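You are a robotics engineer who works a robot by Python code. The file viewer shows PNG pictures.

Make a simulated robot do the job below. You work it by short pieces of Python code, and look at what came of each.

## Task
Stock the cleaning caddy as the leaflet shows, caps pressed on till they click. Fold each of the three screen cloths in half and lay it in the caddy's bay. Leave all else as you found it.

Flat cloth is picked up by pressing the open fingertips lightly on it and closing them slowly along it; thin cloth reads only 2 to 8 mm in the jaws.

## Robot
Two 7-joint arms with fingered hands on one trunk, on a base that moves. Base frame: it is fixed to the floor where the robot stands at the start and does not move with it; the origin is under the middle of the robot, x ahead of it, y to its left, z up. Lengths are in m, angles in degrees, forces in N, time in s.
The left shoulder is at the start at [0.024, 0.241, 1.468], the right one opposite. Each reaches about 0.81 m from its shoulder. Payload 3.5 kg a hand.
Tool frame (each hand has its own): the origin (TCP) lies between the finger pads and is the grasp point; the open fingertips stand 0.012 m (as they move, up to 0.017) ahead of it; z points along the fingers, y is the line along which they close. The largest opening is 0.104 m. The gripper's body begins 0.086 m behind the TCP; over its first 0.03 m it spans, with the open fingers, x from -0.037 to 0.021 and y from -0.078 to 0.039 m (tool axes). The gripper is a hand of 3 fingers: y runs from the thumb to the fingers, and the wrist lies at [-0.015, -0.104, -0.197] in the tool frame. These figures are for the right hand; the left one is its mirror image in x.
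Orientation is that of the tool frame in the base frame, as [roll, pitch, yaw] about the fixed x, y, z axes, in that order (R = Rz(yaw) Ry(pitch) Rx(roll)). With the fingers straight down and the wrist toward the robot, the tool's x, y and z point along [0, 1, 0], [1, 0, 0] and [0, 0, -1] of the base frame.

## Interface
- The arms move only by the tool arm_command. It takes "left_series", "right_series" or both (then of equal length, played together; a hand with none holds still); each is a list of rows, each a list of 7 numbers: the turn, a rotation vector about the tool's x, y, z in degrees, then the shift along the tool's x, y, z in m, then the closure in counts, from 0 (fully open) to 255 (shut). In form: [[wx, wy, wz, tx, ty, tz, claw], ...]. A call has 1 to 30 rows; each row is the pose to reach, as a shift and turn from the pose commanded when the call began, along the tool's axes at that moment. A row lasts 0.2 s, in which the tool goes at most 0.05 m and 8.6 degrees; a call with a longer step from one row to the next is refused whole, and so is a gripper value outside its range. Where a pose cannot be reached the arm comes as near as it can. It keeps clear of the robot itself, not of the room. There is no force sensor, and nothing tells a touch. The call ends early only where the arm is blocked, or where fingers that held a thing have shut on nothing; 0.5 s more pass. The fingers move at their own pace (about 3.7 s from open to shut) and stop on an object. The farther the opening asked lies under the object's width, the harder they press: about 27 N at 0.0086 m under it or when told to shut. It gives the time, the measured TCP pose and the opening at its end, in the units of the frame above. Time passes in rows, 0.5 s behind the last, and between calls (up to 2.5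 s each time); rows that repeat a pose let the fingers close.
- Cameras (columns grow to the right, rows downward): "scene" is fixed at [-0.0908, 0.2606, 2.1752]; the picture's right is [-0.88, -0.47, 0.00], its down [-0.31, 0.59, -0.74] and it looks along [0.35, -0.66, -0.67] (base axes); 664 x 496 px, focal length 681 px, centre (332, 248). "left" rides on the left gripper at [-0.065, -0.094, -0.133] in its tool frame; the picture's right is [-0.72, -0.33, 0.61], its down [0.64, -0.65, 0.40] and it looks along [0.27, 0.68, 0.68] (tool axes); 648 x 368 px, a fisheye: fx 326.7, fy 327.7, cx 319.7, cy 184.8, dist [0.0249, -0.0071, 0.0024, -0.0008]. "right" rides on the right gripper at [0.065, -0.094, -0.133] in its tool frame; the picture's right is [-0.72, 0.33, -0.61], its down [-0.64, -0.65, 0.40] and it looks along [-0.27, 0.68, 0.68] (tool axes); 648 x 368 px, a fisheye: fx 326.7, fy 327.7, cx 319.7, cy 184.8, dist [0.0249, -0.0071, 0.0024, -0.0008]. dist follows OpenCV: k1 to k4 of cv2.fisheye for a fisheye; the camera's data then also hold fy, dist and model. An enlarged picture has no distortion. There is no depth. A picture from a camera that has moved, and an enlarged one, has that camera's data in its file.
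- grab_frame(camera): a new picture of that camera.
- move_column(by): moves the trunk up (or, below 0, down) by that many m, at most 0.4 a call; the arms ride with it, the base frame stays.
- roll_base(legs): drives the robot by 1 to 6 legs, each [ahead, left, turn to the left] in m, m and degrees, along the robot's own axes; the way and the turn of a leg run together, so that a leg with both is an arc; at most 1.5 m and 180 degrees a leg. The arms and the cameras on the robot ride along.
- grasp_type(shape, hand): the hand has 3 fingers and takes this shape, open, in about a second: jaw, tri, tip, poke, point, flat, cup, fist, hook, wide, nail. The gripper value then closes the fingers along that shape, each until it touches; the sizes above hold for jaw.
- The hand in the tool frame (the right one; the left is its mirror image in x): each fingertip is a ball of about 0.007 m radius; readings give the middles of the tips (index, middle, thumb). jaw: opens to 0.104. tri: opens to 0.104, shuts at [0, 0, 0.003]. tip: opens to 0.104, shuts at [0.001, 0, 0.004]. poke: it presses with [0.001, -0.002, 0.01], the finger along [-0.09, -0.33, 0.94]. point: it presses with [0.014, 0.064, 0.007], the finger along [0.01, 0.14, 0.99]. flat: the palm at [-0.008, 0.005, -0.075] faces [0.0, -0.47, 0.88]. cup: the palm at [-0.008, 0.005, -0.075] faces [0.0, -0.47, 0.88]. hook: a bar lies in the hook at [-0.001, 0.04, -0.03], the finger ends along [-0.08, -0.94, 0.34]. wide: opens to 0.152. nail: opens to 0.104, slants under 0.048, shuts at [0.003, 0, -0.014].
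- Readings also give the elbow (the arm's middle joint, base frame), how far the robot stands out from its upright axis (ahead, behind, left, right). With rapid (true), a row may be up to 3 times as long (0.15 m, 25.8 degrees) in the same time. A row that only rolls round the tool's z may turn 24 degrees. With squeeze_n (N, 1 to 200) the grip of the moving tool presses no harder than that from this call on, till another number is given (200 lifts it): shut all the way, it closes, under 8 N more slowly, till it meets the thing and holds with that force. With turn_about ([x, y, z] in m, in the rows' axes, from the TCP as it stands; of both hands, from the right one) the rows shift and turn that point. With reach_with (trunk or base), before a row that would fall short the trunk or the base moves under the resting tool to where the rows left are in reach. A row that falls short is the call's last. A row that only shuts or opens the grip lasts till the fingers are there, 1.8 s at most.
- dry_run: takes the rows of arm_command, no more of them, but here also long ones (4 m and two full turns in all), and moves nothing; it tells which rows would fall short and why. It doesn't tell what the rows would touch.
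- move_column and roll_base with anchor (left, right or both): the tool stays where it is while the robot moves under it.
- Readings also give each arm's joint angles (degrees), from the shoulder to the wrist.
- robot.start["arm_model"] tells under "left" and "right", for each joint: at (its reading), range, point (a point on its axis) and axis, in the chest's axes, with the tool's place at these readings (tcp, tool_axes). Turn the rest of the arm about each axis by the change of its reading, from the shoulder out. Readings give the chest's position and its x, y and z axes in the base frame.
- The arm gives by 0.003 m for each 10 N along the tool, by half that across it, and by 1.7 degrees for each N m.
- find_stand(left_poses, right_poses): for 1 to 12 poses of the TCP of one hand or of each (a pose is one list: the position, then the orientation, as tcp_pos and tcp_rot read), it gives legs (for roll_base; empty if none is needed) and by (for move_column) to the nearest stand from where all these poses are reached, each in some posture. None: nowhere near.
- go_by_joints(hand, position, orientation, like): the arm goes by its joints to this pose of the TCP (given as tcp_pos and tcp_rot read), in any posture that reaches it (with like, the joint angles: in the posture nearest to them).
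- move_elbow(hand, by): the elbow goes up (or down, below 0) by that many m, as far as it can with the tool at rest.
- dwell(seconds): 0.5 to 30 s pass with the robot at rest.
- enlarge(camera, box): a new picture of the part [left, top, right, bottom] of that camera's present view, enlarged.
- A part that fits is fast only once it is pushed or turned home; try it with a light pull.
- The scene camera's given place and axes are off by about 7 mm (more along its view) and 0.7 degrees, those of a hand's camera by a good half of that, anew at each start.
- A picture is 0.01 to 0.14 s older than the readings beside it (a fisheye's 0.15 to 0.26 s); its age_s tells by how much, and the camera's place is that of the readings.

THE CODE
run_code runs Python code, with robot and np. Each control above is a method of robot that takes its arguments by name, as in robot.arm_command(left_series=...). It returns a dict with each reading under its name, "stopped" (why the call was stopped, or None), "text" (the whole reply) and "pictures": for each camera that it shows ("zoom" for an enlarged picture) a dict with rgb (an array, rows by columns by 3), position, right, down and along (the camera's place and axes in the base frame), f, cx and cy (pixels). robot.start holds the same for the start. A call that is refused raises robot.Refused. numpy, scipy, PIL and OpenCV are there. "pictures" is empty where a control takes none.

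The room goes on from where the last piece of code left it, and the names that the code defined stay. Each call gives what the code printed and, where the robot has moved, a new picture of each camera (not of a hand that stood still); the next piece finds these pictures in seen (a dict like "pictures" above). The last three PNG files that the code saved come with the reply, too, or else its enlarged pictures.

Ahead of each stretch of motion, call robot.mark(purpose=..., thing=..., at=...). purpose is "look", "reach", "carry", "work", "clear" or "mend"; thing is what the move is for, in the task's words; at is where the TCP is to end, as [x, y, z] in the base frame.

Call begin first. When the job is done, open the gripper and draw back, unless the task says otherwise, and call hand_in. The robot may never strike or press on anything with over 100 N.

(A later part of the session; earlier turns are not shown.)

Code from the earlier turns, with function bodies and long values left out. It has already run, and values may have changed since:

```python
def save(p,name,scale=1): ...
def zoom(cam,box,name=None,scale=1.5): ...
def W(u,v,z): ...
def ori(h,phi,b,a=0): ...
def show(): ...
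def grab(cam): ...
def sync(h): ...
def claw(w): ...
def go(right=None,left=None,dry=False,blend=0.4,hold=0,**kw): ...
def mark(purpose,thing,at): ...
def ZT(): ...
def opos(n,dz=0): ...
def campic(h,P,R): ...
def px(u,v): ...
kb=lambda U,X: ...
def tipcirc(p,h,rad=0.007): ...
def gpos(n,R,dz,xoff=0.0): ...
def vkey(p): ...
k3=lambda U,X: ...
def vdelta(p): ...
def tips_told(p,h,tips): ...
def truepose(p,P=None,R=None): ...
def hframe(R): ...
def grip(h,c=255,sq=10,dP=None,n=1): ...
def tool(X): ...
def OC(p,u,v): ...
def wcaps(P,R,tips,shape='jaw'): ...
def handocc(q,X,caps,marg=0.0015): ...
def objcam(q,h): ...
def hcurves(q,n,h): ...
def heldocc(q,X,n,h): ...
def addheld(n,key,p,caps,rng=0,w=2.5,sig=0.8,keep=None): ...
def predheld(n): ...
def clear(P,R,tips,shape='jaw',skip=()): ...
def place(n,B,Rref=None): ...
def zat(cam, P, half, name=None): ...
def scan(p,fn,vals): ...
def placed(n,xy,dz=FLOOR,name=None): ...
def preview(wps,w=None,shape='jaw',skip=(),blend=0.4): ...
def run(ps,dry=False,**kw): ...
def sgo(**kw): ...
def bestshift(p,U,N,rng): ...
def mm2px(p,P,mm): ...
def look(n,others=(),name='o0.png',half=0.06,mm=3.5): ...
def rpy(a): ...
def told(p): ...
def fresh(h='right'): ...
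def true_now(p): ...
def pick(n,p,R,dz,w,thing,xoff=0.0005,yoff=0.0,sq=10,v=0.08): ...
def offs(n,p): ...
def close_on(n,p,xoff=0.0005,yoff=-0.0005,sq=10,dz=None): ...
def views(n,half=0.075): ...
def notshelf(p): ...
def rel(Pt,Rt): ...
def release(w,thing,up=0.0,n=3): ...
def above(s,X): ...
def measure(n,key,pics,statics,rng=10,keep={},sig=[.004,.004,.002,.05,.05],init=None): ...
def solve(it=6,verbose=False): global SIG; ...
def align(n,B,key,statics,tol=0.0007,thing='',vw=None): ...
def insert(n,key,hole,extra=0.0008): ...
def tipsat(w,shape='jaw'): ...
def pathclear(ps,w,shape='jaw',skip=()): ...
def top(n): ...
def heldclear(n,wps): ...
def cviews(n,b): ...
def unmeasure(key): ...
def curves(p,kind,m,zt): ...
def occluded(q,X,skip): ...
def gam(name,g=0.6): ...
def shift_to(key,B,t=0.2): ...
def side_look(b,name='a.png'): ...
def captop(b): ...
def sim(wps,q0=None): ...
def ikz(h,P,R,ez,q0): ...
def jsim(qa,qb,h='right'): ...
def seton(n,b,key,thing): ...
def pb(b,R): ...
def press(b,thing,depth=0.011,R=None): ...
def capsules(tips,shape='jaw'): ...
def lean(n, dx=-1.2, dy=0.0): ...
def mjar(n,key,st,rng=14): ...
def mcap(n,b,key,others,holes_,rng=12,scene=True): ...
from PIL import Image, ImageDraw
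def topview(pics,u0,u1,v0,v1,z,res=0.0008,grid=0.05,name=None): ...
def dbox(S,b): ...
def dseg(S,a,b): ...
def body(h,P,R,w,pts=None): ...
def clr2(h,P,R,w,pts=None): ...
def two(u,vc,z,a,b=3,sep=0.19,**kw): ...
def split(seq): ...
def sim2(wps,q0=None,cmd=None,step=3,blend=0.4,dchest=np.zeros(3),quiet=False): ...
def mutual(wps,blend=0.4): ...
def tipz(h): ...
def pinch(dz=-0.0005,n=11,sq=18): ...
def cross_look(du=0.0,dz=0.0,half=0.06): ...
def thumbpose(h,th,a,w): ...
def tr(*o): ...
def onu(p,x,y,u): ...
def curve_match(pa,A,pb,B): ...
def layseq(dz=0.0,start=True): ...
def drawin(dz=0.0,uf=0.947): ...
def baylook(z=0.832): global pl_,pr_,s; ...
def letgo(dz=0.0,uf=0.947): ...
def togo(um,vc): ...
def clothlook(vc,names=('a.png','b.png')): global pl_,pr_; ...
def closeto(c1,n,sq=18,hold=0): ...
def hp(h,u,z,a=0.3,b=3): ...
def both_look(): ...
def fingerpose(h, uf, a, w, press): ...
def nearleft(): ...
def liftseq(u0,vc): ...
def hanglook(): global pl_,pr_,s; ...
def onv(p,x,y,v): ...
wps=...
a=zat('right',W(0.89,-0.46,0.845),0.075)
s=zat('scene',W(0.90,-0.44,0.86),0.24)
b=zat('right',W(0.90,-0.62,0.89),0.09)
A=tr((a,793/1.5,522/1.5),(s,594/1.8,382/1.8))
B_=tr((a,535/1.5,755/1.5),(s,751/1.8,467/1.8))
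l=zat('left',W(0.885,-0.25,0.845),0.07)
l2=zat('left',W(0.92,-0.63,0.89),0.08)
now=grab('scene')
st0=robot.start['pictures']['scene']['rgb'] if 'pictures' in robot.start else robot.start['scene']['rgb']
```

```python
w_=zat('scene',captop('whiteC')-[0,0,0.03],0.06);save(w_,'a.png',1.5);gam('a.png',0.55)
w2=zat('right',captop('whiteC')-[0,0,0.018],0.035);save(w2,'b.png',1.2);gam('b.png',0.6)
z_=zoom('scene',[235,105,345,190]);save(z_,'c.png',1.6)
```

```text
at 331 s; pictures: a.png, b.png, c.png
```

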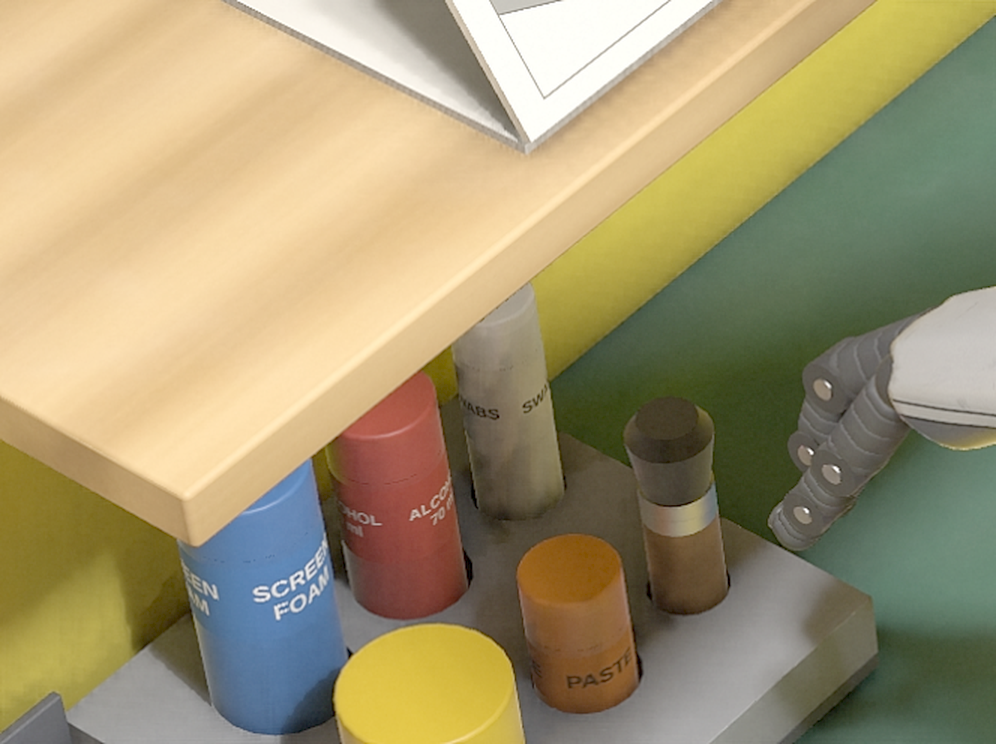

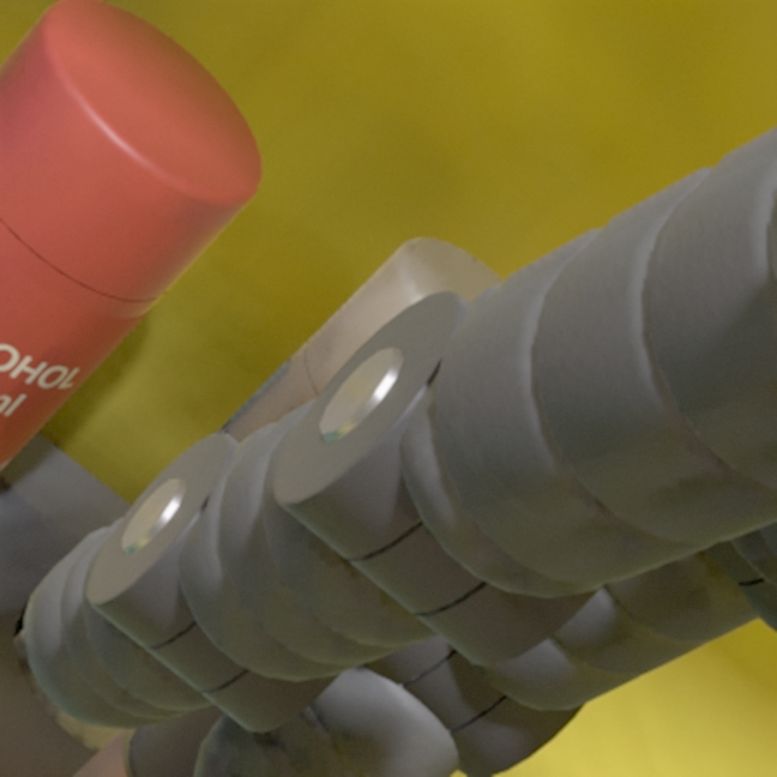

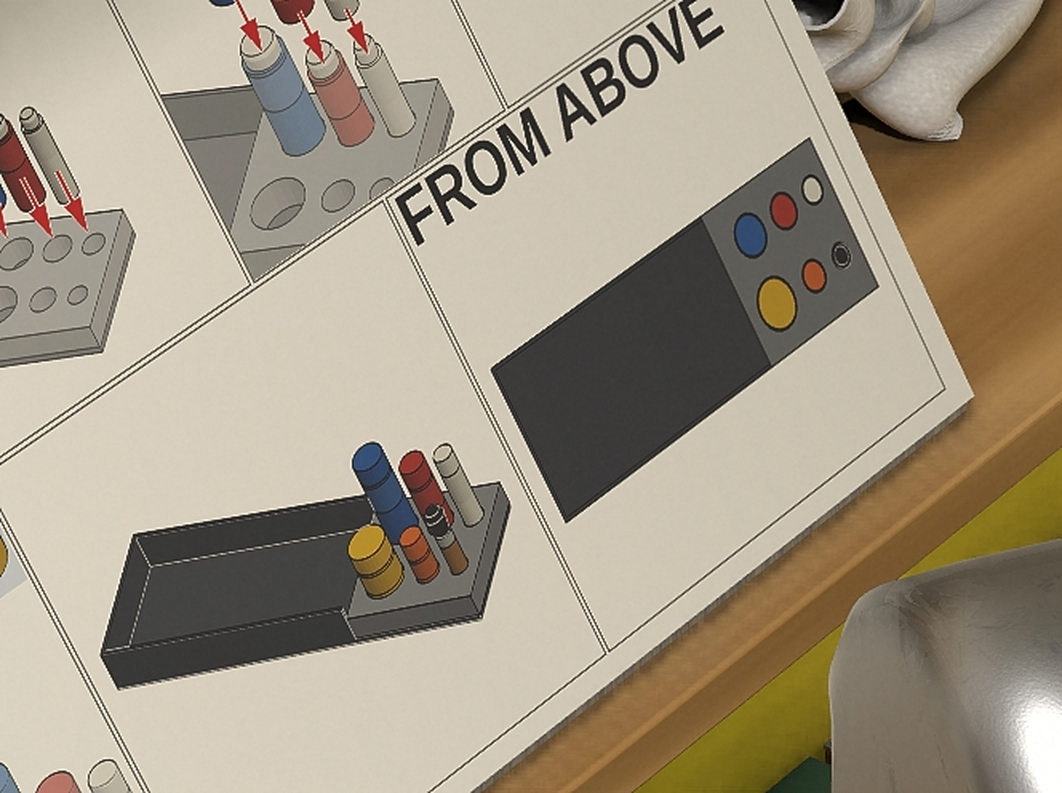

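Request:
hand_in()

```text
Handed in.
```

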